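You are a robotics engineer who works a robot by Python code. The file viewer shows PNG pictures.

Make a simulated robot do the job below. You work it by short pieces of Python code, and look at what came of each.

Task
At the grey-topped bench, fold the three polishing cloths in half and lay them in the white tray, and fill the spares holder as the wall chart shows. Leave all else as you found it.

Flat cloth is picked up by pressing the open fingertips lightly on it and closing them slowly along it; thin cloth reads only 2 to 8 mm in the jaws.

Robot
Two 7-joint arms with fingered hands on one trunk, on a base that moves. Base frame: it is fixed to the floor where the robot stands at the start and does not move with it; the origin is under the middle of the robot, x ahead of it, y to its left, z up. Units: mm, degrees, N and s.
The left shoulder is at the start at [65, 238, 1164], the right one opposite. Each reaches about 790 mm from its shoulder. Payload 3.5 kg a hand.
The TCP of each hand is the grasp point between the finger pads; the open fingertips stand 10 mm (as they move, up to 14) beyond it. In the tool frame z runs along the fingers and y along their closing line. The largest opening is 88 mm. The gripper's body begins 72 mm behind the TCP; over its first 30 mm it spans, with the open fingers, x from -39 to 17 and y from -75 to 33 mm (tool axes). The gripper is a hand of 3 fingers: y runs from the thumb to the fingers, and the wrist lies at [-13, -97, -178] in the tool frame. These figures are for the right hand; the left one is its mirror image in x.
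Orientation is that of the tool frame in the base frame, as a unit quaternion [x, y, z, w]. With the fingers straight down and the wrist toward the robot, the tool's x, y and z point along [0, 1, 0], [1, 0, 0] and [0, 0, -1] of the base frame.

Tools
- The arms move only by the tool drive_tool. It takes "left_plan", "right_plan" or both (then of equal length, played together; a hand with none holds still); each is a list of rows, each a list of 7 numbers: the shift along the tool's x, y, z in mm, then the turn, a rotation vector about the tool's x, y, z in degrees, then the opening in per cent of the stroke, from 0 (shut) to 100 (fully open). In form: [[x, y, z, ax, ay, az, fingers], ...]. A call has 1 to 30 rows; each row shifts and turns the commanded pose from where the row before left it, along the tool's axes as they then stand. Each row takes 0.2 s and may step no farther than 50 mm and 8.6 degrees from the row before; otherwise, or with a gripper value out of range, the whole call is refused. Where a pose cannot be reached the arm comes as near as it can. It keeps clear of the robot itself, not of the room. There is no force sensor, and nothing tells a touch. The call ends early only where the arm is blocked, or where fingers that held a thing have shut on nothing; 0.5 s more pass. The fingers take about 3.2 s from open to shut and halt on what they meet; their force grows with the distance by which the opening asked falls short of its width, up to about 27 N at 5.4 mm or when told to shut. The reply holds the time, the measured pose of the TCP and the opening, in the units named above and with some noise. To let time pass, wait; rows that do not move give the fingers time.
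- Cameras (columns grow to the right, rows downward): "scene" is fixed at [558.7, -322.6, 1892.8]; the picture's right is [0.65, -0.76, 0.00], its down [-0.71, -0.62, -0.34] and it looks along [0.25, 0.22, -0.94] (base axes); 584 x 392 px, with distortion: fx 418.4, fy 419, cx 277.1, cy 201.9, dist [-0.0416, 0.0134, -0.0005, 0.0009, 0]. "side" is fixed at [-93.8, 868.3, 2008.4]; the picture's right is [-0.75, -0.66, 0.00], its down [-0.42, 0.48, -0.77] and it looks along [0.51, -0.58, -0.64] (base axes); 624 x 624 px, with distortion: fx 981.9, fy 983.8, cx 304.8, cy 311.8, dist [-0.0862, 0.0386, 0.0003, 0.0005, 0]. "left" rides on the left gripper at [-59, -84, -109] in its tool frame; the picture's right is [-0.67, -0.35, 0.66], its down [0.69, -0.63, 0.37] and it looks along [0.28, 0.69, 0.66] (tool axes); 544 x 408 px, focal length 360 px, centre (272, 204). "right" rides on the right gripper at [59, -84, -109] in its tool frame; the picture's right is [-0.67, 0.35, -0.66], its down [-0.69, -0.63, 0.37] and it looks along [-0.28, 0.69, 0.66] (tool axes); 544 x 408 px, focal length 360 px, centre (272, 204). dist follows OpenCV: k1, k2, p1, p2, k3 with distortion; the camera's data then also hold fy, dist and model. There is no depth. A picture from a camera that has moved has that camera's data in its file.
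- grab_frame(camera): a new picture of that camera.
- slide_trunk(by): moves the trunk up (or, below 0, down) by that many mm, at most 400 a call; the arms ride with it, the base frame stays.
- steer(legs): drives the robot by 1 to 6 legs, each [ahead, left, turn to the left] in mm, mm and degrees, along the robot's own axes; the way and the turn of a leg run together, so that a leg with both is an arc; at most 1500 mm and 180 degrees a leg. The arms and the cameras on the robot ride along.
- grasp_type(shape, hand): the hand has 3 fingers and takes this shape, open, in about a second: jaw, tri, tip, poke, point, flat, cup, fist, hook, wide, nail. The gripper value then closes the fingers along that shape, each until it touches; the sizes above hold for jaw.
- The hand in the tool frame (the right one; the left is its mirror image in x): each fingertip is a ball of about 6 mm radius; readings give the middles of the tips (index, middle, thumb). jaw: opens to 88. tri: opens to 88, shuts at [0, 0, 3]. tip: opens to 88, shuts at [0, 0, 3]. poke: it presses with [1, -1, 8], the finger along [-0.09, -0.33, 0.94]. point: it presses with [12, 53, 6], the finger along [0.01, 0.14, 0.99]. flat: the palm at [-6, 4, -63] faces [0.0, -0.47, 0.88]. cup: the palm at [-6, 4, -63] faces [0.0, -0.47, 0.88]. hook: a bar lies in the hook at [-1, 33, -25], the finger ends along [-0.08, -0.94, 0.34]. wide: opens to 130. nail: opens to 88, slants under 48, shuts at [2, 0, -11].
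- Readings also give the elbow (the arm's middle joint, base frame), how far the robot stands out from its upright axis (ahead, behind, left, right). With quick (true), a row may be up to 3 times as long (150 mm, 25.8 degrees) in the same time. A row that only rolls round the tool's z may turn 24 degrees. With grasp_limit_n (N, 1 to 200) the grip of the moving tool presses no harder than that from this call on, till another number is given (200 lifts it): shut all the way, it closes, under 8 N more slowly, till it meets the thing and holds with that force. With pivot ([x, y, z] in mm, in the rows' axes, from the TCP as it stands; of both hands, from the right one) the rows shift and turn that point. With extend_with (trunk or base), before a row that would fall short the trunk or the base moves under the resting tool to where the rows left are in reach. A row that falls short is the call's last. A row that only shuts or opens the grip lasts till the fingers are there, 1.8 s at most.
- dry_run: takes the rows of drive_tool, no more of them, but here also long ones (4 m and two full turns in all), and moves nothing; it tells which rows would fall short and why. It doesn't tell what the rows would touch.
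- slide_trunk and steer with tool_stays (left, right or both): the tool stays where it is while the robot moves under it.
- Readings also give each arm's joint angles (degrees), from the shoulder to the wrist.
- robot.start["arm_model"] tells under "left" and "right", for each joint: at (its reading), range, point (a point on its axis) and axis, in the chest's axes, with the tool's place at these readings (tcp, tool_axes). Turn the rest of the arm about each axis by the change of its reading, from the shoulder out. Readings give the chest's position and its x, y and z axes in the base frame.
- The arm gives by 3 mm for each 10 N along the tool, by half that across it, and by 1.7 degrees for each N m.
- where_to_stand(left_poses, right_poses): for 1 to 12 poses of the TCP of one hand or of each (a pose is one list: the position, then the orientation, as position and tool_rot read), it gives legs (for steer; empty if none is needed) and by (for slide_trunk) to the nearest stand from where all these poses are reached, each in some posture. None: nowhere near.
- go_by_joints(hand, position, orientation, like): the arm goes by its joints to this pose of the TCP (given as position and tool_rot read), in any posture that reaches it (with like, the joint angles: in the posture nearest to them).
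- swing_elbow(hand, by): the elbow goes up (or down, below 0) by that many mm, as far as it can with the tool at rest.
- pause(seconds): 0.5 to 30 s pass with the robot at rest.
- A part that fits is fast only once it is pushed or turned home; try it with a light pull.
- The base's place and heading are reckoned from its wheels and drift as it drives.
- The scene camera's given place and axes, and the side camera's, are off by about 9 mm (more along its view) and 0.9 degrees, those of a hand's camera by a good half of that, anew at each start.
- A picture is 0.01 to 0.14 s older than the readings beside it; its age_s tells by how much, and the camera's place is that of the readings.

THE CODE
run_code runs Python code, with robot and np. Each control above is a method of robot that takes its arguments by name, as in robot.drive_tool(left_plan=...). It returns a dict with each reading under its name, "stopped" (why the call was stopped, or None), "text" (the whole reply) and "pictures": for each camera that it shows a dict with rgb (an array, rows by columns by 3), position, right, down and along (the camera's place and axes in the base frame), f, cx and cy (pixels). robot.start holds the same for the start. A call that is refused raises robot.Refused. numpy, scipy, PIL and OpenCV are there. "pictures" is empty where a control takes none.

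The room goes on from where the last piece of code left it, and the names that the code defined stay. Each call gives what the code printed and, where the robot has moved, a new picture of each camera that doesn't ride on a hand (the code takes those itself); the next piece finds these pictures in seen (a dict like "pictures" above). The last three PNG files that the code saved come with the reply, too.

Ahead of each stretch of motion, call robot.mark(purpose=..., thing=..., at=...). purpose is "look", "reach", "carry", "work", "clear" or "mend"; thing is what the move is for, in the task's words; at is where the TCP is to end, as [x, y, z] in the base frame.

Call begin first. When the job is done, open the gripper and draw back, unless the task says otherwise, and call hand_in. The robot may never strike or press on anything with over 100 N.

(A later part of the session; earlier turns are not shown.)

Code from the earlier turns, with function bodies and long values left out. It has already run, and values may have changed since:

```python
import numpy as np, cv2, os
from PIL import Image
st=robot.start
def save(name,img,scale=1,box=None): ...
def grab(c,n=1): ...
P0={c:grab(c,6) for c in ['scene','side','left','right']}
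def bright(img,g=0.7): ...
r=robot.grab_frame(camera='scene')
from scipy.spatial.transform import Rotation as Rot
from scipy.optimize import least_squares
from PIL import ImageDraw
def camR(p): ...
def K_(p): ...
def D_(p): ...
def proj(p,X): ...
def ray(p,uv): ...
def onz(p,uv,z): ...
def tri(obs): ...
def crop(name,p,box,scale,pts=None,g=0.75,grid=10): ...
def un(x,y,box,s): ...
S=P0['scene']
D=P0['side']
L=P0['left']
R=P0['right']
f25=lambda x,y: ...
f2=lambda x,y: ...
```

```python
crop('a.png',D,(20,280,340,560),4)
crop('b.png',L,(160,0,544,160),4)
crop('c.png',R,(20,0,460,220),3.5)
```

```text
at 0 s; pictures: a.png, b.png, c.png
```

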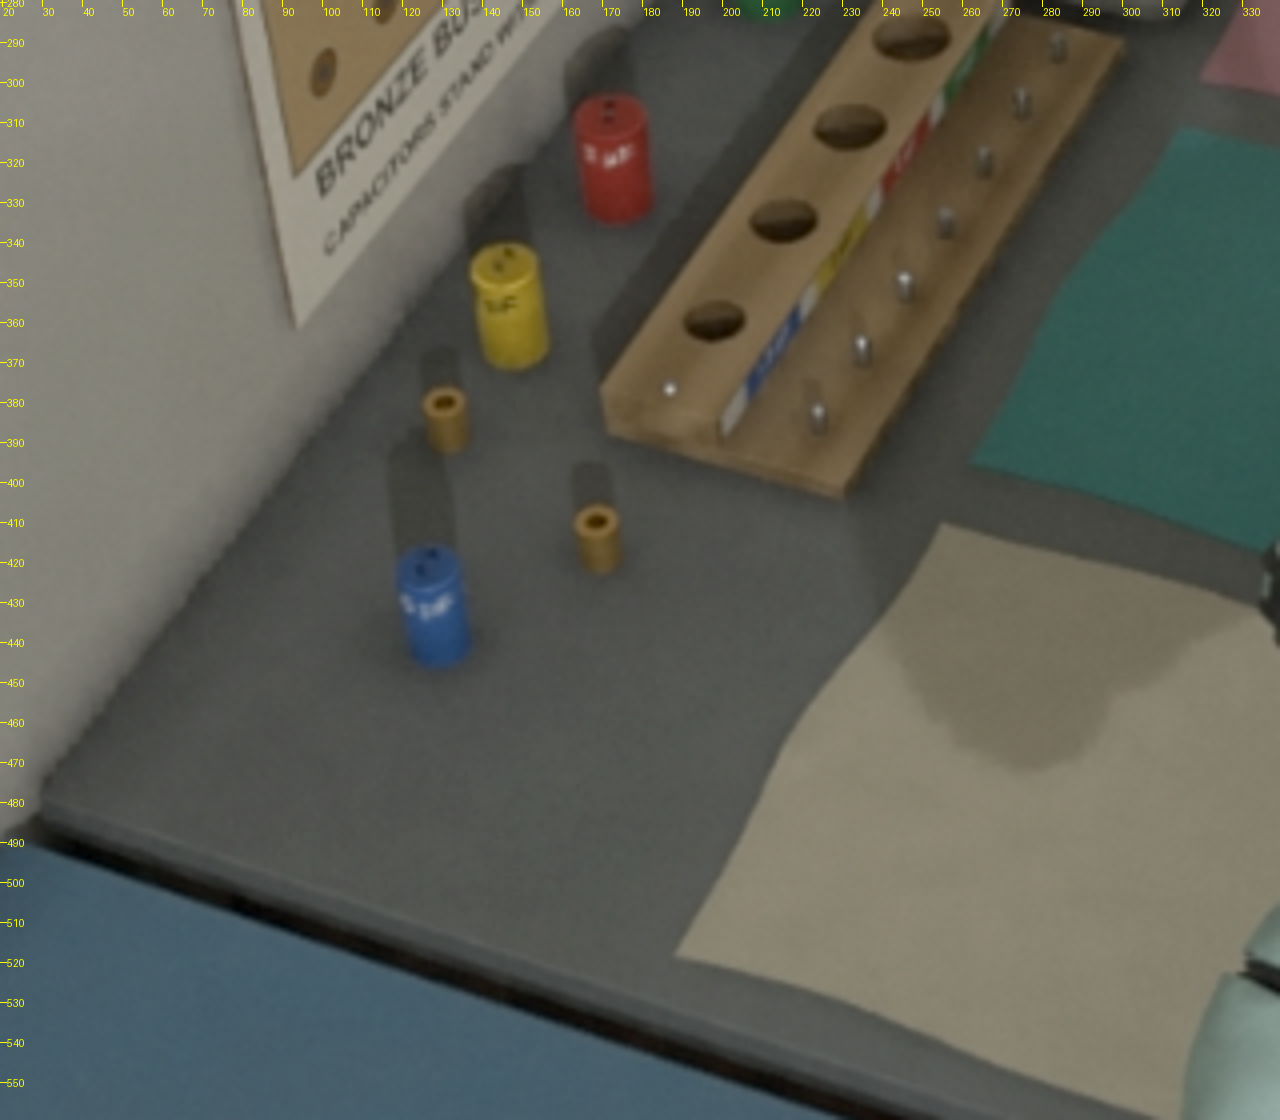

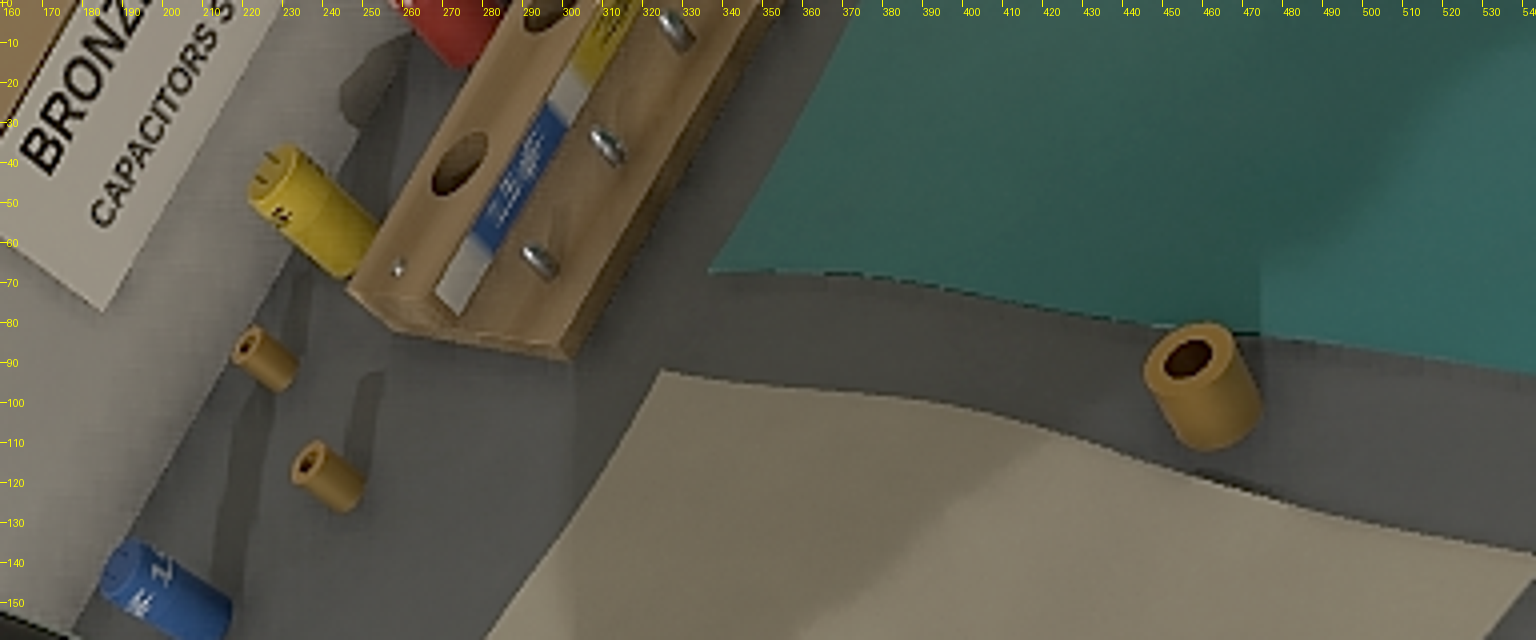

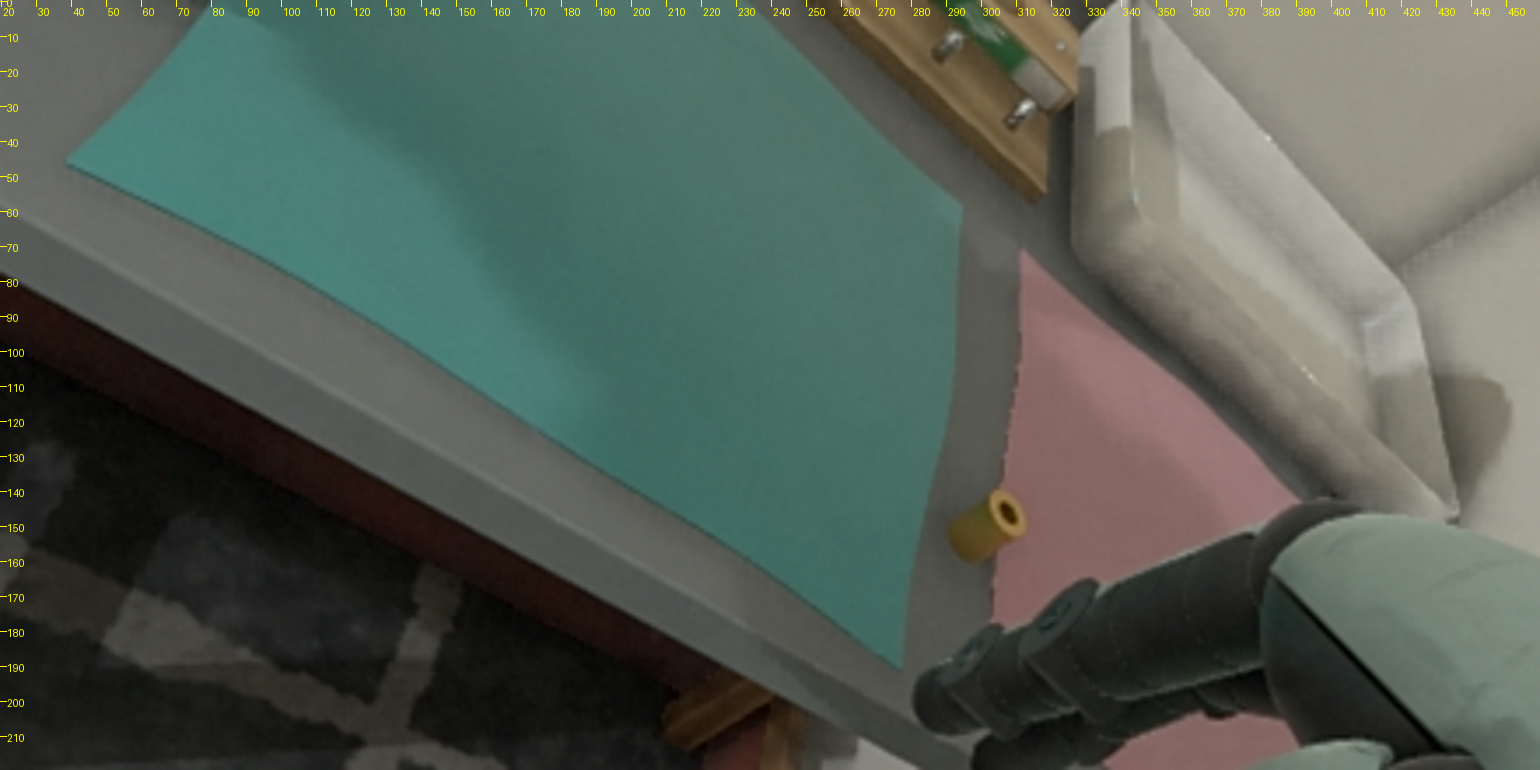

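```python
sa=lambda x,y:un(x,y,(90,100),5); sb=lambda x,y:un(x,y,(280,130),5)
dc=lambda x,y:un(x,y,(180,160),4); da=lambda x,y:un(x,y,(20,280),4)
lb=lambda x,y:un(x,y,(160,0),4); rc=lambda x,y:un(x,y,(20,0),3.5)
VIEWS={'S':S,'D':D,'L0':L,'R0':R}
# view -> calibration group
def grp(v): return {'S':'scene','D':'side','L':'left','R':'right'}[v[0]]
OBS={
'bFR':{'S':sa(694,474),'D':dc(302,1002),'L0':lb(661,369)},
'bFL':{'S':sa(295,323),'D':da(675,956),'L0':f2(450,517)},
'bNL':{'S':sa(76,722)},
'bNR':{'S':sa(495,897)},
'tFL':{'S':sa(759,488),'D':dc(329,942),'L0':lb(707,271)},
'tFR':{'S':sa(1180,652),'D':dc(541,606),'R0':rc(963,205)},
'tNL':{'S':sa(563,913),'R0':rc(65,161)},
'tNR':{'S':sa(1013,1097),'D':dc(1043,740),'R0':rc(903,670)},
'pFL':{'S':sb(297,514),'D':dc(559,561),'R0':rc(1021,247)},
'pFR':{'S':sb(747,683),'D':dc(730,285)},
'pNL':{'S':sb(130,965),'D':dc(1058,690)},
'pNR':{'S':sb(607,1159),'D':dc(1191,396)},
'bush1':{'S':sa(791.5,106),'D':da(444,403),'L0':lb(247,344)},
'bush2':{'S':sa(663.5,223),'D':da(596,521),'L0':lb(309,462)},
'bush3':{'S':sa(579.5,769),'L0':lb(1188,358)},
'bush4':{'S':sa(1105,975),'D':dc(914,638),'R0':rc(1008,513)},
'h1':{'S':sa(871,281),'D':da(714,320.5),'L0':lb(459,163)},
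'h2':{'S':sa(992,322),'D':da(783,220)},
'h3':{'S':sa(1114.5,364),'D':da(850,127)},
'h4':{'S':sa(1238,407),'D':dc(271,517)},
'scrL':{'S':sa(795,257),'D':da(670,389),'L0':lb(399,268)},
'scrR':{'S':sa(1317,435),'D':dc(309,466),'R0':rc(1061,46)},
'knob1':{'S':sb(792,743),'D':dc(796,241)},
'knob2':{'S':sb(748,931),'D':dc(975,277)},
'knob3':{'S':sb(726,1069),'D':dc(1104,298)},
'cB':{'S':sa(573,108),'D':da(428,567),'L0':lb(124,566)},
'cY':{'S':sa(891,113),'D':da(504,263),'L0':lb(273,175)},
'cR':{'S':sa(1070,168),'D':da(610,115)},
'cG':{'S':sb(405,110),'D':dc(124,390)},
'chBL':{'S':f25(625,240),'D':da(297,331),'L0':lb(103,312)},
'chTL':{'S':un(287,74,(170,0),4),'D':un(80,415,(40,80),3)},
'chTR':{'S':un(1031,300,(170,0),4),'D':un(447,55,(40,80),3)},
'chBR':{'S':un(886,568,(170,0),4),'D':un(484,455,(40,80),3)},
}
def adj(p,c):
    # c: 3 shift (mm, camera axes), 3 rot (deg, camera axes)
    Rc=camR(p); q=dict(p)
    q['position']=np.array(p['position'],float)+Rc.T@c[:3]
    R2=Rot.from_rotvec(np.radians(c[3:6])).as_matrix()@Rc
    q['right'],q['down'],q['along']=R2
    return q
GR=['scene','side','left','right']
CAL={g:np.zeros(6) for g in GR}
SIG={'scene':[5,5,9,.6,.6,.6],'side':[5,5,9,.6,.6,.6],'left':[3,3,4,.35,.35,.35],'right':[3,3,4,.35,.35,.35]}
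FLAT=['bFR','bFL','bNL','bNR','tFL','tFR','tNL','tNR','pFL','pFR','pNL','pNR']
SAMEZ=[FLAT,['bush1','bush2','bush3','bush4'],['h1','h2','h3','h4'],['knob1','knob2','knob3']]
KNOWN=[] # (view, X, uv, sigma)
PT={}
def BA(verbose=True):
    names=list(OBS)
    X0=[]
    for n in names:
        if n in PT: X0.append(PT[n]); continue
        o=[(adj(VIEWS[v],CAL[grp(v)]),uv) for v,uv in OBS[n].items()]
        X0.append(tri(o)[0] if len(o)>1 else onz(*o[0],800))
    x0=np.r_[np.concatenate([CAL[g] for g in GR]),np.ravel(X0)]
    def res(x,det=False):
        C={g:x[6*i:6*i+6] for i,g in enumerate(GR)}
        X=dict(zip(names,x[24:].reshape(-1,3)))
        V={v:adj(p,C[grp(v)]) for v,p in VIEWS.items()}
        r=[C[g]/SIG[g] for g in GR]; dd={}
        for v in V:
            ns=[n for n in names if v in OBS[n]]
            if not ns: continue
            e=proj(V[v],[X[n] for n in ns])-np.array([OBS[n][v] for n in ns])
            r.append(e.ravel()/(0.35 if v[0] in 'SD' else 0.6))
            for n,ee in zip(ns,e): dd[(n,v)]=ee
        for s in SAMEZ:
            z=np.array([X[n][2] for n in s if n in X]); r.append((z-z.mean())/0.4)
        for i,(v,Xk,uv,sg) in enumerate(KNOWN):
            e=proj(V[v],Xk)[0]-uv; r.append(e/sg); dd[('K%d'%i,v)]=e
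        return dd if det else np.concatenate(r)
    s=least_squares(res,x0,loss='soft_l1',f_scale=2)
    for i,g in enumerate(GR): CAL[g]=s.x[6*i:6*i+6]
    PT.update(dict(zip(names,s.x[24:].reshape(-1,3))))
    cov=np.linalg.pinv(s.jac.T@s.jac); sd=np.sqrt(np.diag(cov))
    if verbose:
        print('cost',s.cost)
        for i,g in enumerate(GR): print(g,CAL[g],sd[6*i:6*i+6])
        for i,n in enumerate(names): print(n,PT[n],sd[24+3*i:27+3*i])
        print({k:v.round(1) for k,v in res(s.x,True).items() if np.abs(v).max()>0.9})
BA()
def cam(v): return adj(VIEWS[v],CAL[grp(v)])
def TR(r,h): return np.array(r[h+'_position'],float),Rot.from_quat(r[h+'_tool_rot']).as_matrix()
for h,v in(('left','L0'),('right','R0')):
    p,M=TR(st,h); tips=p+np.array(st[h+'_fingertips'])@M.T
    print(h,proj(VIEWS[v],tips),proj(cam(v),tips),proj(cam('S'),tips),proj(cam('D'),tips))
```

```text
cost 15.664501262375481
scene [-0.31  6.63  0.2   0.46  0.55  0.3 ] [3.85 4.12 4.65 0.2  0.2  0.19]
side [-1.96  2.37 -4.53  0.21  0.41  0.31] [4.18 3.48 7.59 0.11 0.16 0.17]
left [-0.19 -3.11  4.19 -0.14 -0.3   0.22] [2.36 2.57 3.2  0.22 0.24 0.19]
right [-0.55 -0.2  -4.86  0.03  0.27  0.11] [2.35 2.41 3.45 0.22 0.24 0.23]
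bFR [761.36  47.34 798.74] [3.88 2.83 3.67]
bFL [675.92 284.19 798.72] [3.58 3.22 3.66]
bNL [437.13 201.35 798.74] [3.24 3.05 3.68]
bNR [521.86 -35.94 798.74] [3.23 2.69 3.68]
tFL [778.27  14.3  798.88] [3.97 2.85 3.67]
tFR [ 860.54 -220.35  798.74] [4.45 3.15 3.68]
tNL [539.6  -68.86 798.73] [3.15 2.63 3.68]
tNR [ 624.07 -303.76  798.62] [3.54 2.98 3.67]
pFL [ 877.73 -251.93  798.74] [4.56 3.26 3.68]
pFR [ 962.66 -487.85  798.75] [5.25 4.15 3.69]
pNL [ 639.31 -335.94  798.79] [3.64 3.15 3.68]
pNR [ 723.23 -571.1   798.7 ] [4.29 4.14 3.69]
bush1 [960.09 155.15 818.98] [4.79 3.39 3.62]
bush2 [856.48 159.03 818.97] [4.27 3.18 3.61]
bush3 [598.4  -27.81 818.97] [3.25 2.57 3.6 ]
bush4 [ 698.76 -300.78  818.99] [3.78 3.05 3.59]
h1 [905.52  43.21 825.  ] [4.46 3.11 3.63]
h2 [931.22 -24.33 825.04] [4.6  3.13 3.63]
h3 [955.98 -91.95 825.  ] [4.75 3.19 3.64]
h4 [ 981.6  -159.31  825.06] [4.92 3.3  3.64]
scrL [888.57  85.84 824.3 ] [4.41 3.12 3.68]
scrR [ 997.48 -202.05  823.63] [5.08 3.4  3.78]
knob1 [ 944.34 -519.79  819.6 ] [5.2  4.25 3.85]
knob2 [ 852.85 -556.45  819.66] [4.81 4.26 3.85]
knob3 [ 791.44 -586.23  819.67] [4.58 4.31 3.85]
cB [868.36 237.91 843.73] [4.32 3.39 3.6 ]
cY [983.09  96.45 847.51] [4.83 3.34 3.65]
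cR [1021.93   -2.78  850.57] [5.03 3.34 3.7 ]
cG [1080.02 -157.72  853.74] [5.42 3.5  3.76]
chBL [1009.42  191.13  856.43] [4.97 3.57 3.65]
chTL [1012.65  190.49 1156.04] [4.52 3.58 3.01]
chTR [1160.83 -203.53 1154.88] [5.48 3.63 3.2 ]
chBR [1157.05 -203.63  856.  ] [5.9  3.74 3.86]
{}
left [[251.8  191.11]
 [236.47 209.44]
 [340.56 393.52]] [[249.86 197.88]
 [234.1  216.39]
 [341.2  412.31]] [[117.05 227.99]
 [113.66 224.13]
 [ 82.05 259.59]] [[348.59 430.87]
 [341.99 436.59]
 [402.8  468.23]]
right [[289.91 191.25]
 [306.22 209.44]
 [204.44 391.01]] [[292.22 191.8 ]
 [308.07 209.55]
 [210.32 383.38]] [[228.2  353.38]
 [233.03 357.56]
 [197.55 392.29]] [[505.22 336.18]
 [509.3  332.44]
 [558.88 361.04]]
at 0 s; pictures: none, as the robot has not moved
```

```python
TH=np.radians(20.6)
EA=np.array([np.cos(TH),np.sin(TH),0]); EB=np.array([-np.sin(TH),np.cos(TH),0]); EZ=np.array([0,0,1.])
BM=np.stack([EA,EB,EZ],1)
def W(a,b,z): return BM@np.array([a,b,z],float)
def B(X): return np.array(X,float)@BM
for n in PT: print(n,B(PT[n]).round(1),end='; ')
def top(name,p,z,ar,br,s=1.0,grid=50,g=0.7,pts=None):
    aa=np.arange(ar[1],ar[0],-1/s); bb=np.arange(br[1],br[0],-1/s)
    A_,B_=np.meshgrid(aa,bb,indexing='ij')
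    X=np.stack([A_.ravel(),B_.ravel(),np.full(A_.size,z)],1)@BM.T
    uv=proj(p,X); c=(X-p['position'])@camR(p).T
    uv[(c[:,2]<1)|(np.hypot(c[:,0],c[:,1])>1.3*c[:,2])]=-10
    uv=uv.astype(np.float32).reshape(*A_.shape,2)
    raw=cv2.remap(p['rgb'],uv[...,0],uv[...,1],cv2.INTER_CUBIC)
    im=Image.fromarray(bright(raw,g)); d=ImageDraw.Draw(im,'RGBA')
    if grid:
        for a in range(int(np.ceil(ar[0]/grid))*grid,int(ar[1]),grid):
            y=(ar[1]-a)*s; d.line([(0,y),(im.width,y)],fill=(255,255,0,50)); d.text((0,y),str(a),fill=(255,255,0,255))
        for b in range(int(np.ceil(br[0]/grid))*grid,int(br[1]),grid):
            x=(br[1]-b)*s; d.line([(x,0),(x,im.height)],fill=(255,255,0,50)); d.text((x,0),str(b),fill=(255,255,0,255))
    if pts is not None:
        for a,b in pts:
            x=(br[1]-b)*s;y=(ar[1]-a)*s; d.ellipse([x-2,y-2,x+2,y+2],fill=(255,0,255,255))
    if name: im.save(name)
    return im,raw
top('a.png',cam('S'),799,(350,1080),(-960,120),1.3)
top('b.png',cam('S'),0,(-200,900),(-1100,600),0.8,100)
top('c.png',cam('D'),0,(-300,900),(-1300,200),0.8,100)
```

```text
bFR [ 729.3 -223.6  798.7]; bFL [732.7  28.2 798.7]; bNL [480.   34.7 798.7]; bNR [ 475.8 -217.3  798.7]; tFL [ 733.5 -260.4  798.9]; tFR [ 728.  -509.   798.7]; tNL [ 480.9 -254.3  798.7]; tNR [ 477.3 -503.9  798.6]; pFL [ 733.  -544.6  798.7]; pFR [ 729.5 -795.4  798.8]; pNL [ 480.2 -539.4  798.8]; pNR [ 476.1 -789.   798.7]; bush1 [ 953.3 -192.6  819. ]; bush2 [ 857.7 -152.5  819. ]; bush3 [ 550.4 -236.6  819. ]; bush4 [ 548.3 -527.4  819. ]; h1 [ 862.8 -278.2  825. ]; h2 [ 863.1 -350.4  825. ]; h3 [ 862.5 -422.4  825. ]; h4 [ 862.8 -494.5  825.1]; scrL [ 862.  -232.3  824.3]; scrR [ 862.6 -540.1  823.6]; knob1 [ 701.1 -818.8  819.6]; knob2 [ 602.5 -820.9  819.7]; knob3 [ 534.6 -827.2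  819.7]; cB [896.5 -82.8 843.7]; cY [ 954.2 -255.6  847.5]; cR [ 955.6 -362.2  850.6]; cG [ 955.5 -527.6  853.7]; chBL [1012.1 -176.2  856.4]; chTL [1014.9 -178.  1156. ]; chTR [1015.  -598.9 1154.9]; chBR [1011.4 -597.7  856. ];
at 0 s; pictures: a.png, b.png, c.png
```

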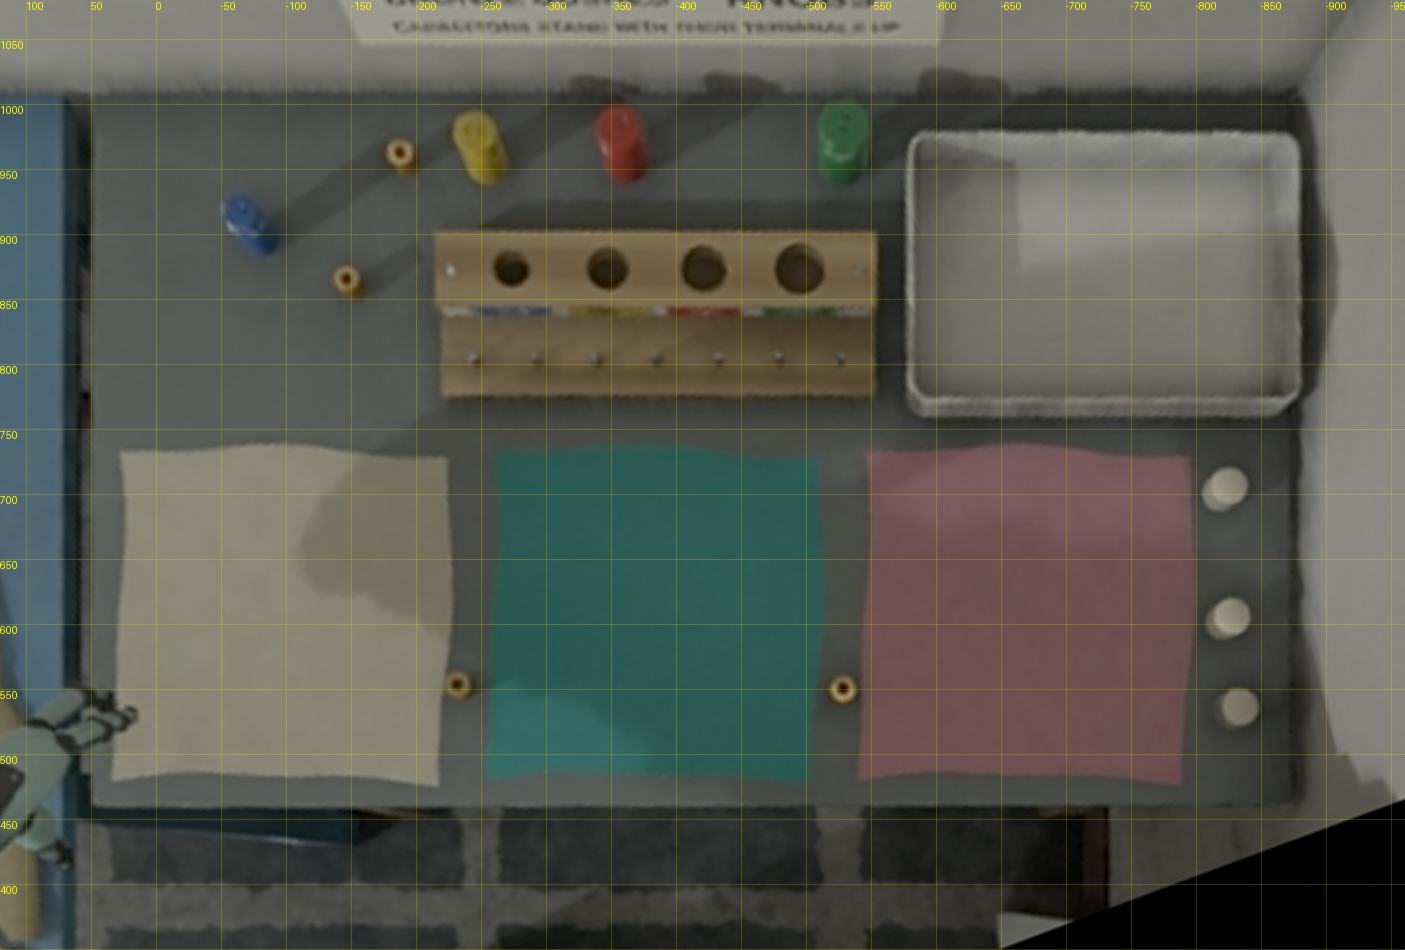

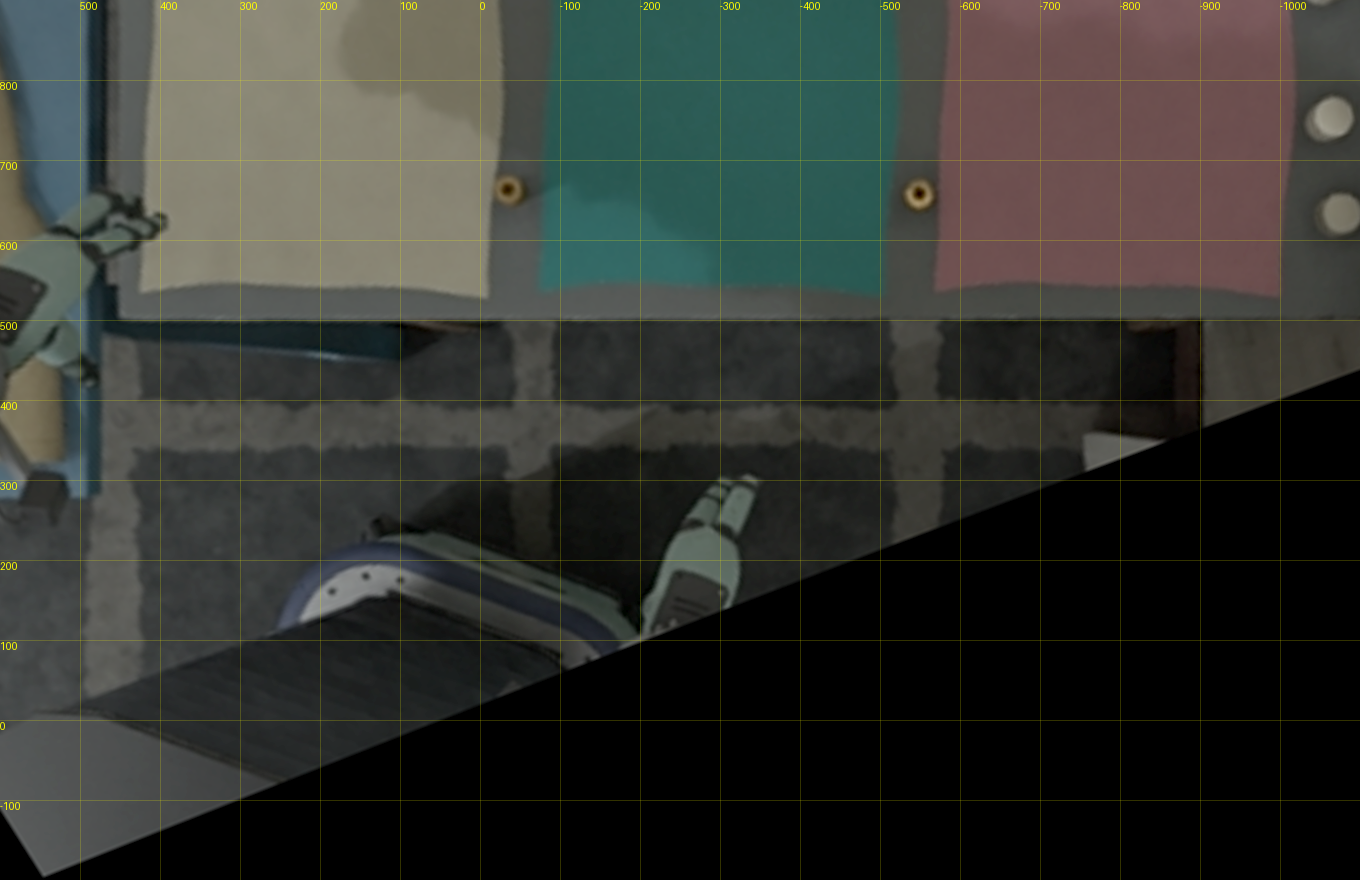

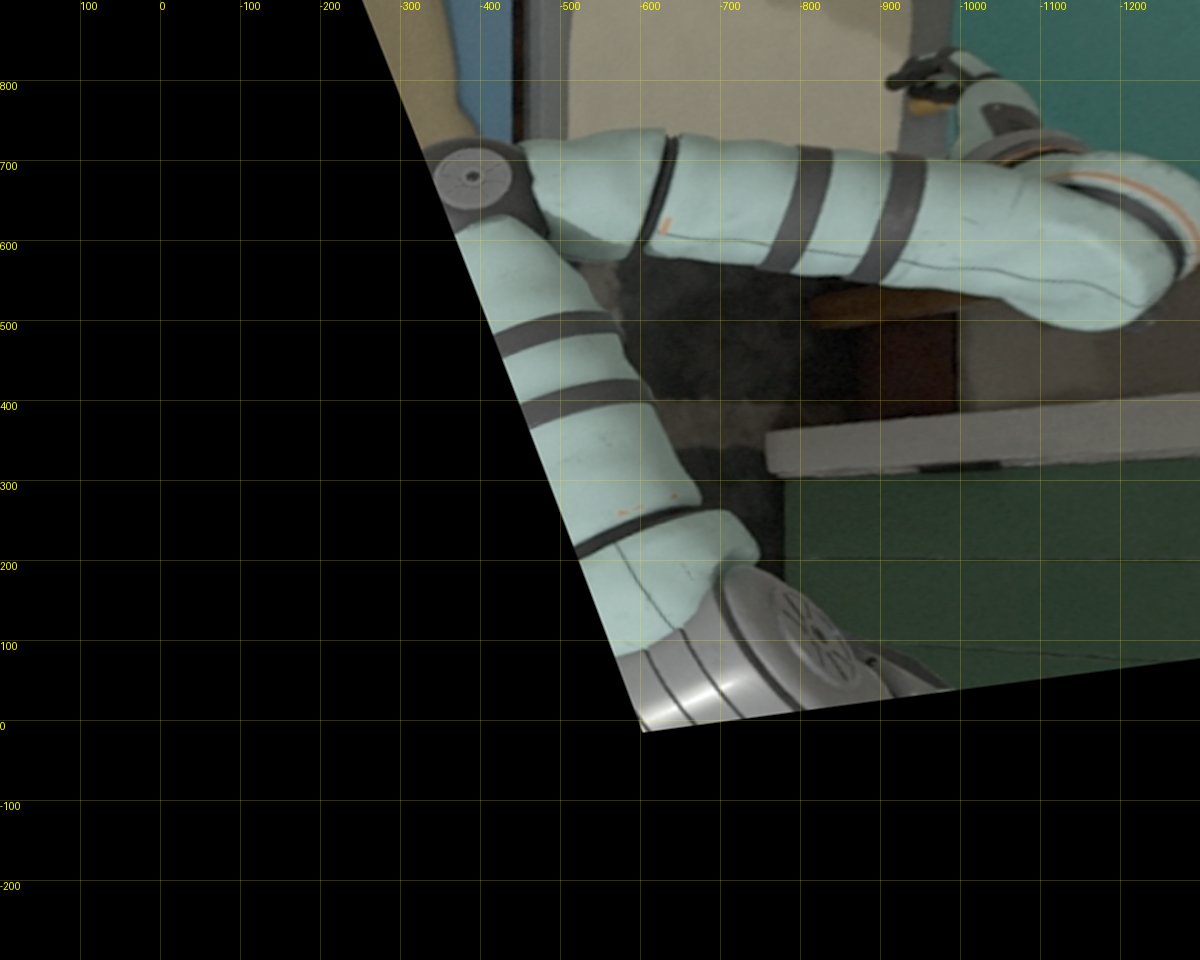

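```python
Dc=cam('D');Sc=cam('S')
pts=[]
for z in range(0,1700,100):
    pts+= [proj(Dc,W(362,-757,z))[0],proj(Dc,W(305,-757,z))[0]]
crop('a.png',D,(0,0,624,624),2,pts=pts,g=0.55,grid=50)
for n,(s_,d_) in {'FL':(sb(492,157),dc(174,353)),'FR':(sb(992,322),dc(388,79)),'NR':(sb(918,652),dc(715,148)),'NL':(sb(391,470),dc(530,438))}.items():
    X,e=tri([(Sc,s_),(Dc,d_)]); print(n,B(X),e)
top('b.png',Sc,835,(720,1040),(-920,-540),3,20)
crop('c.png',R,(0,150,544,408),2.5,g=0.6,grid=50,pts=[proj(cam('R0'),W(362,-757,z))[0] for z in range(0,1000,100)]+[proj(cam('R0'),W(305,-757,z))[0] for z in range(0,1000,100)])
```

```text
FL [ 953.25 -581.22  839.76] [1.1273937371353941, 1.1273937371354348]
FR [ 954.41 -861.55  837.8 ] [0.354429544549946, 0.35442954454957637]
NR [ 763.48 -863.66  836.41] [0.846962278668969, 0.8469622786689635]
NL [ 761.78 -581.97  838.87] [0.4496679605083692, 0.4496679605084235]
at 0 s; pictures: a.png, b.png, c.png
```

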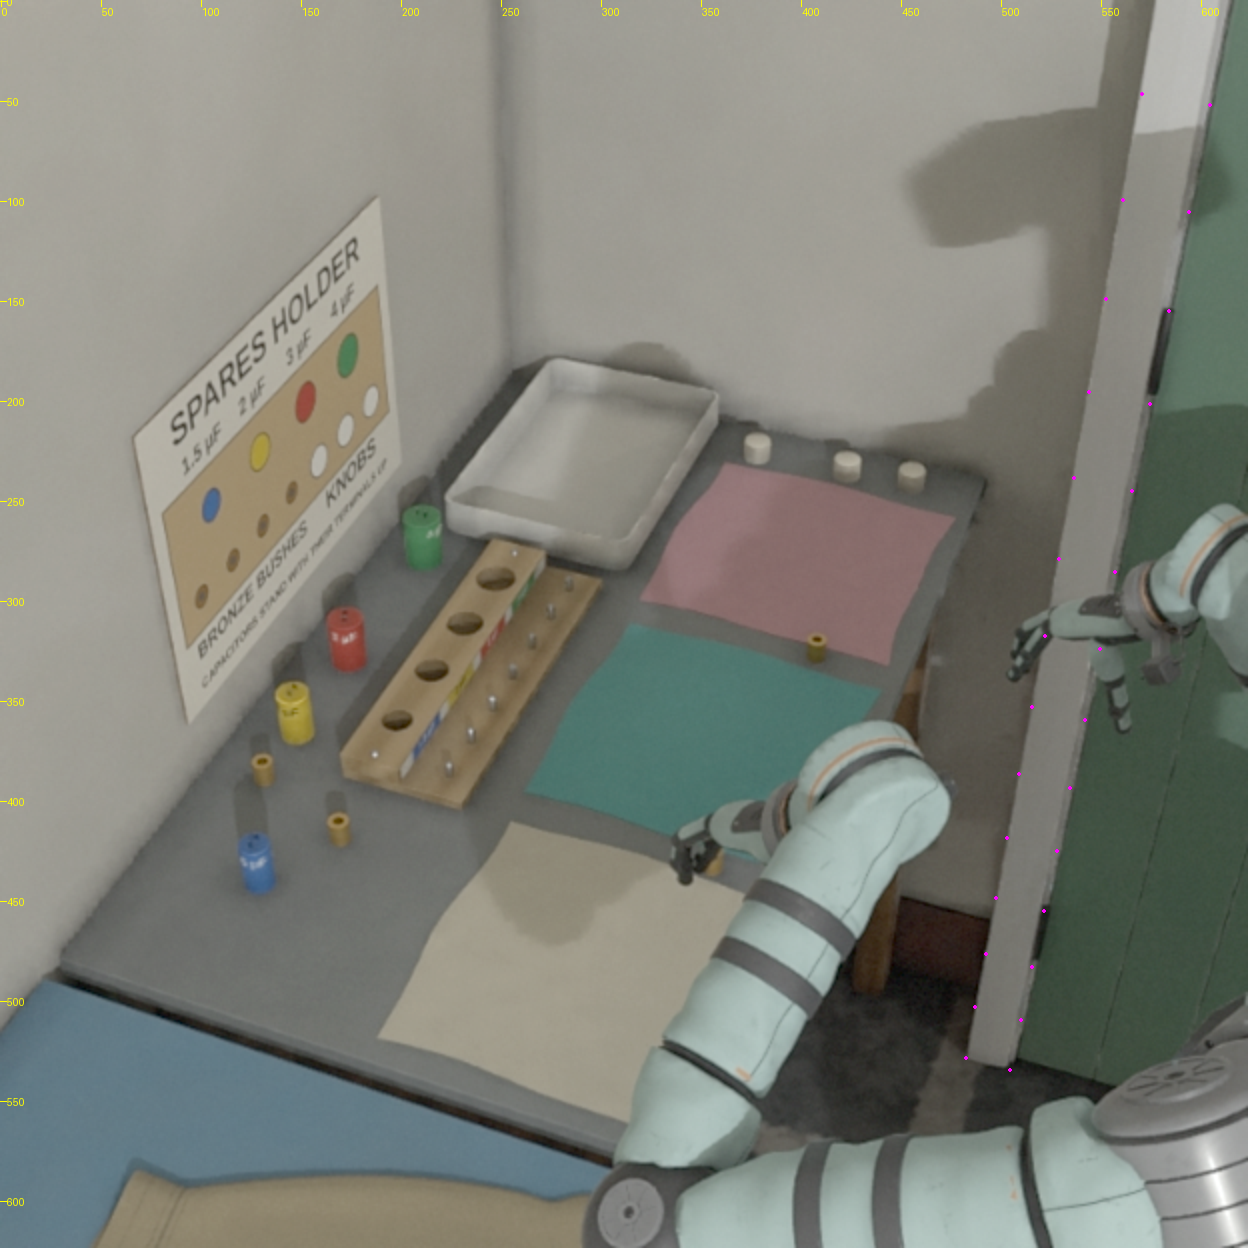

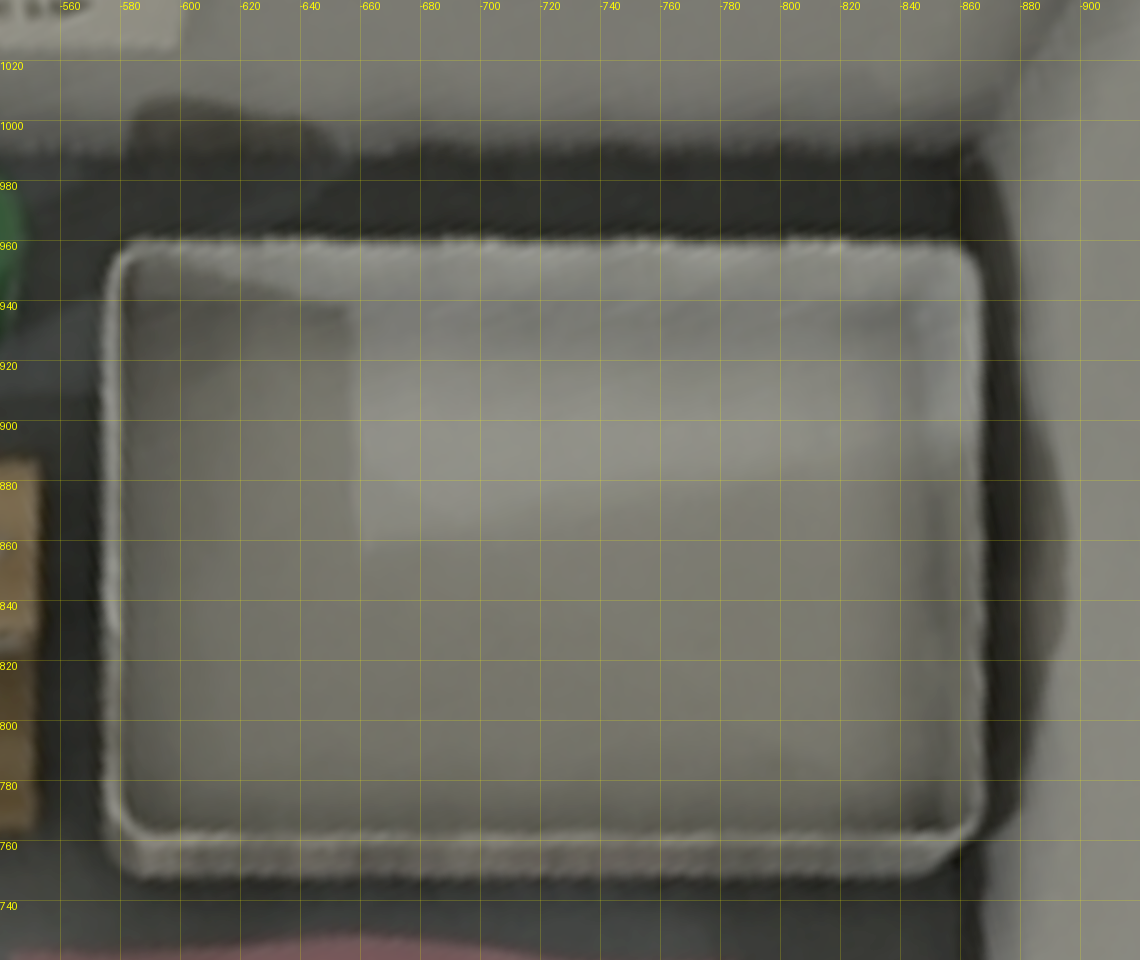

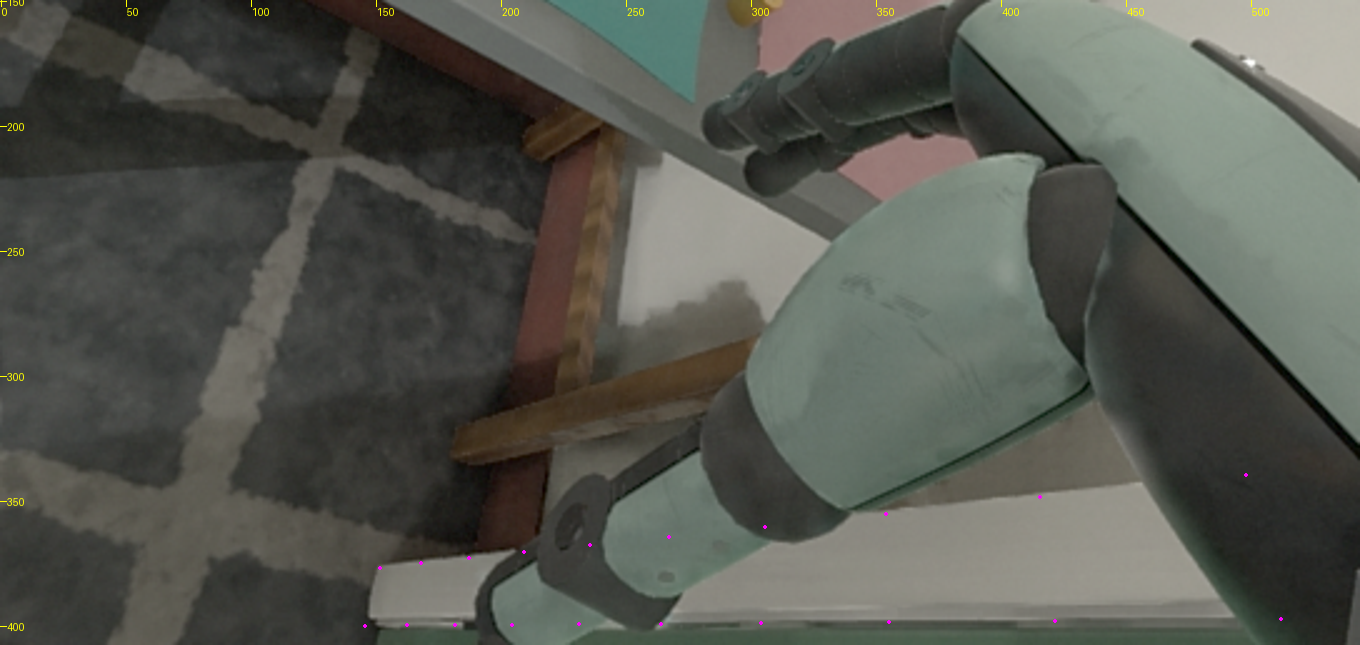

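```python
AM=st['arm_model']
def fk_chest(h,q):
    m=AM[h]; Rm=np.eye(3); t=np.zeros(3); pts=[]; axs=[]
    for i in range(7):
        p=Rm@np.array(m['point'][i])+t; ax=Rm@np.array(m['axis'][i]); ax/=np.linalg.norm(ax)
        pts.append(p); axs.append(ax)
        Ri=Rot.from_rotvec(ax*np.radians(q[i]-m['at'][i])).as_matrix()
        Rm=Ri@Rm; t=Ri@(t-p)+p
    return Rm@np.array(m['tcp'])+t, Rm@np.array(m['tool_axes']).T, np.array(pts), np.array(axs)
def chest(r): return np.array(r['chest position'],float),np.array(r['chest axes'],float).T
for h in ('left','right'):
    c,Cm=chest(st); p,M,pts,_=fk_chest(h,st[h+'_joint angles'])
    print(c+Cm@p,(Cm@M).round(2)); print(pts@Cm.T+c)
def ori(yaw=0,pitch=0,roll=0):
    # bench-relative. yaw: turn to the left about z; pitch>0: fingers point forward (wrist lower, toward robot); roll>0: wrist leans to the right
    M0=np.stack([EB,EA,-EZ],1)
    Rz=Rot.from_euler('z',yaw,degrees=True).as_matrix()
    M=Rz@M0
    M=Rot.from_rotvec(-M[:,0]*np.radians(pitch)).as_matrix()@M
    M=Rot.from_rotvec((Rz@EA)*np.radians(roll)).as_matrix()@M
    return M
def pose(X,M): return list(map(float,X))+list(map(float,Rot.from_matrix(M).as_quat()))
print(ori(0,20)[:,2]@BM, ori(0,0,10)[:,2]@BM)
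def wts(Lp,Rp):
    kw={}
    if Lp: kw['left_poses']=[pose(W(*x),M) for x,M in Lp]
    if Rp: kw['right_poses']=[pose(W(*x),M) for x,M in Rp]
    r=robot.where_to_stand(**kw); return r['text']
M=ori()
print(wts([((920,-625,960),M),((800,-625,815),M)],[((920,-817,960),M),((800,-817,815),M)]))
print(wts([((920,-625,960),M),((800,-625,815),M),((608,-570,808),M)],[((920,-817,960),M),((800,-817,815),M),((608,-765,808),M)]))
print(wts([((608,0,808),M)],[((608,-190,808),M)]))
M=ori(0,20)
print(wts([((920,-625,960),M),((800,-625,815),M)],[((920,-817,960),M),((800,-817,815),M)]))
# wall corner
def vline(p,uv):
    d=B(ray(p,uv)); o=B(p['position']); t=(1015-o[0])/d[0]; return o+t*d
print(vline(Sc,f25(1460,255)),vline(Sc,f25(1215,452)),vline(Dc,(248,10)),vline(Dc,(255,180)),vline(cam('R0'),f2(1080,0)),vline(cam('R0'),f2(845,150)))
```

```text
[448.6  121.71 991.99] [[ 0.  1.  0.]
 [ 1. -0.  0.]
 [ 0.  0. -1.]]
[[  47.51  173.   1157.22]
 [  65.31  237.7  1163.82]
 [ 129.5   288.59 1125.84]
 [ 299.08  387.78 1044.1 ]
 [ 334.97  306.76 1080.85]
 [ 351.    134.46 1169.45]
 [ 384.3   134.44 1125.66]]
[ 418.52 -255.96  947.47] [[-0.  1.  0.]
 [ 1.  0.  0.]
 [ 0.  0. -1.]]
[[  47.51 -173.   1157.15]
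 [  55.25 -240.   1157.65]
 [  79.74 -274.13 1077.74]
 [ 164.83 -352.25  899.03]
 [ 232.31 -329.9   963.34]
 [ 321.43 -269.23 1125.12]
 [ 354.59 -269.06 1081.22]]
[ 0.34 -0.   -0.94] [-0.    0.17 -0.98]
legs: [[525.0, -300.0, 0.0]]
by: -100.0
legs: [[450.0, -225.0, 0.0]]
by: -100.0
legs: []
by: -200.0
legs: [[450.0, -300.0, 0.0]]
by: -100.0
[1015.   -884.98 1212.83] [1015.   -881.63  813.67] [1015.   -875.75 1216.81] [1015.   -879.45  811.34] [1015.   -884.78 1076.63] [1015.   -881.82  829.95]
at 0 s; pictures: scene, side
```

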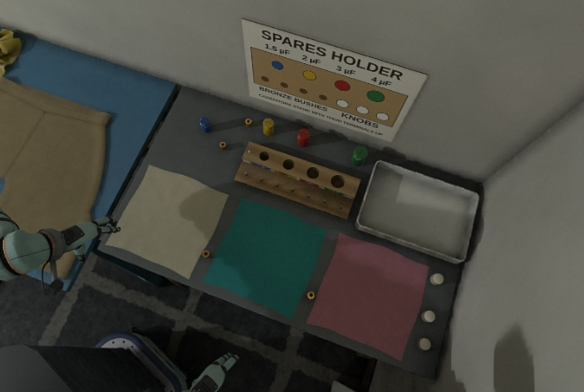

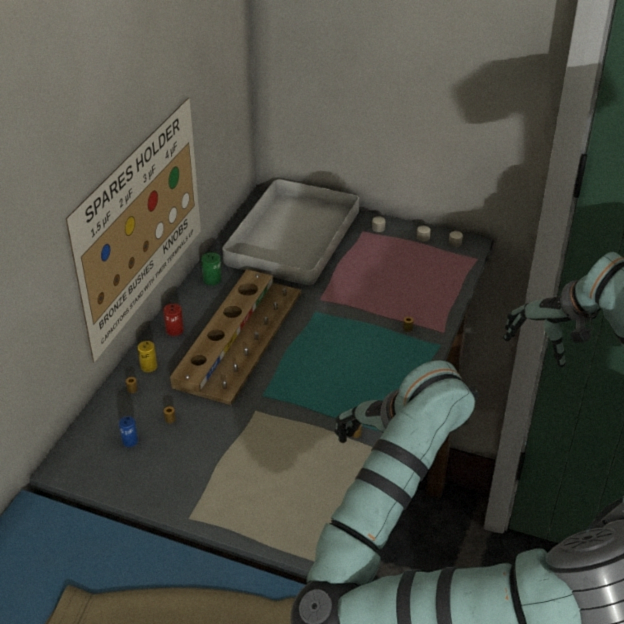

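```python
from scipy.spatial.transform import Slerp
STATE={'r':st}
CMD={h:TR(st,h) for h in('left','right')}
def rows_from(p0,M0,poses,grips):
    rows=[]; p=p0.copy(); M=M0.copy()
    for (p1,M1),g in zip(poses,grips):
        d=M.T@(p1-p); rv=np.degrees(Rot.from_matrix(M.T@M1).as_rotvec())
        rows.append([float(x) for x in (*d,*rv,g)]); p=p1; M=M1
    return rows
p0,M0=TR(st,'left')
rows=rows_from(p0,M0,[(W(608,0,860),ori()),(W(608,0,808),ori())],[50,50])
r=robot.dry_run(left_plan=rows); print(r)
p0,M0=TR(st,'right')
rows=rows_from(p0,M0,[(W(608,-190,860),ori()),(W(608,-190,808),ori())],[50,50])
r=robot.dry_run(right_plan=rows); print(r)
# outlines
def cloth_mask(raw,which):
    f=cv2.GaussianBlur(raw.astype(np.float32),(0,0),1.0); r,g,b=f[...,0],f[...,1],f[...,2]; s=r+g+b+1
    if which=='teal': return (g-r)/s
    if which=='pink': return (r-g)/s
    if which=='beige': return (r-b)/s
for nm,bc in(('beige',-95),('teal',-382),('pink',-667)):
    ar=(465,755);br=(bc-140,bc+140)
    _,raw=top(None,Sc,799,ar,br,1)
    f=cloth_mask(raw,nm); inside=np.median(f[60:230,60:220]); outside=np.median(f[2:6,60:220]); m=f>(inside+outside)/2
    out=[]
    for b in (bc+100,bc+90,bc+45,bc,bc-45,bc-90,bc-100):
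        col=np.where(m[:,int(br[1]-b)])[0]; out.append((b,ar[1]-col.min(),ar[1]-col.max(),ar[1]-(col.min()+col.max())/2))
    row=np.where(m[ar[1]-609])[0]
    print(nm,out,br[1]-row.min(),br[1]-row.max())
```

```text
{'stopped': None, 'text': 'every row is in reach\nleft fingertips at the last pose, as now bent (base frame): [[616.0, 227.0, 808.0], [612.0, 240.0, 807.0], [521.0, 196.0, 809.0]]', 'every row is in reach': '', 'left fingertips at the last pose, as now bent (base frame)': [[616.0, 227.0, 808.0], [612.0, 240.0, 807.0], [521.0, 196.0, 809.0]], 'pictures': {}}
{'stopped': None, 'text': 'every row is in reach\nright fingertips at the last pose, as now bent (base frame): [[679.0, 58.0, 808.0], [685.0, 46.0, 807.0], [588.0, 19.0, 809.0]]', 'every row is in reach': '', 'right fingertips at the last pose, as now bent (base frame)': [[679.0, 58.0, 808.0], [685.0, 46.0, 807.0], [588.0, 19.0, 809.0]], 'pictures': {}}
beige [(5, np.int64(734), np.int64(483), np.float64(608.5)), (-5, np.int64(734), np.int64(485), np.float64(609.5)), (-50, np.int64(736), np.int64(485), np.float64(610.5)), (-95, np.int64(741), np.int64(483), np.float64(612.0)), (-140, np.int64(736), np.int64(483), np.float64(609.5)), (-185, np.int64(732), np.int64(479), np.float64(605.5)), (-195, np.int64(732), np.int64(478), np.float64(605.0))] 30 -231
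teal [(-282, np.int64(733), np.int64(485), np.float64(609.0)), (-292, np.int64(732), np.int64(486), np.float64(609.0)), (-337, np.int64(735), np.int64(487), np.float64(611.0)), (-382, np.int64(738), np.int64(485), np.float64(611.5)), (-427, np.int64(733), np.int64(485), np.float64(609.0)), (-472, np.int64(728), np.int64(481), np.float64(604.5)), (-482, np.int64(728), np.int64(479), np.float64(603.5))] -259 -513
pink [(-567, np.int64(734), np.int64(484), np.float64(609.0)), (-577, np.int64(734), np.int64(485), np.float64(609.5)), (-622, np.int64(737), np.int64(485), np.float64(611.0)), (-667, np.int64(740), np.int64(483), np.float64(611.5)), (-712, np.int64(735), np.int64(484), np.float64(609.5)), (-757, np.int64(729), np.int64(480), np.float64(604.5)), (-767, np.int64(729), np.int64(478), np.float64(603.5))] -544 -800
at 0 s; pictures: scene, side
```

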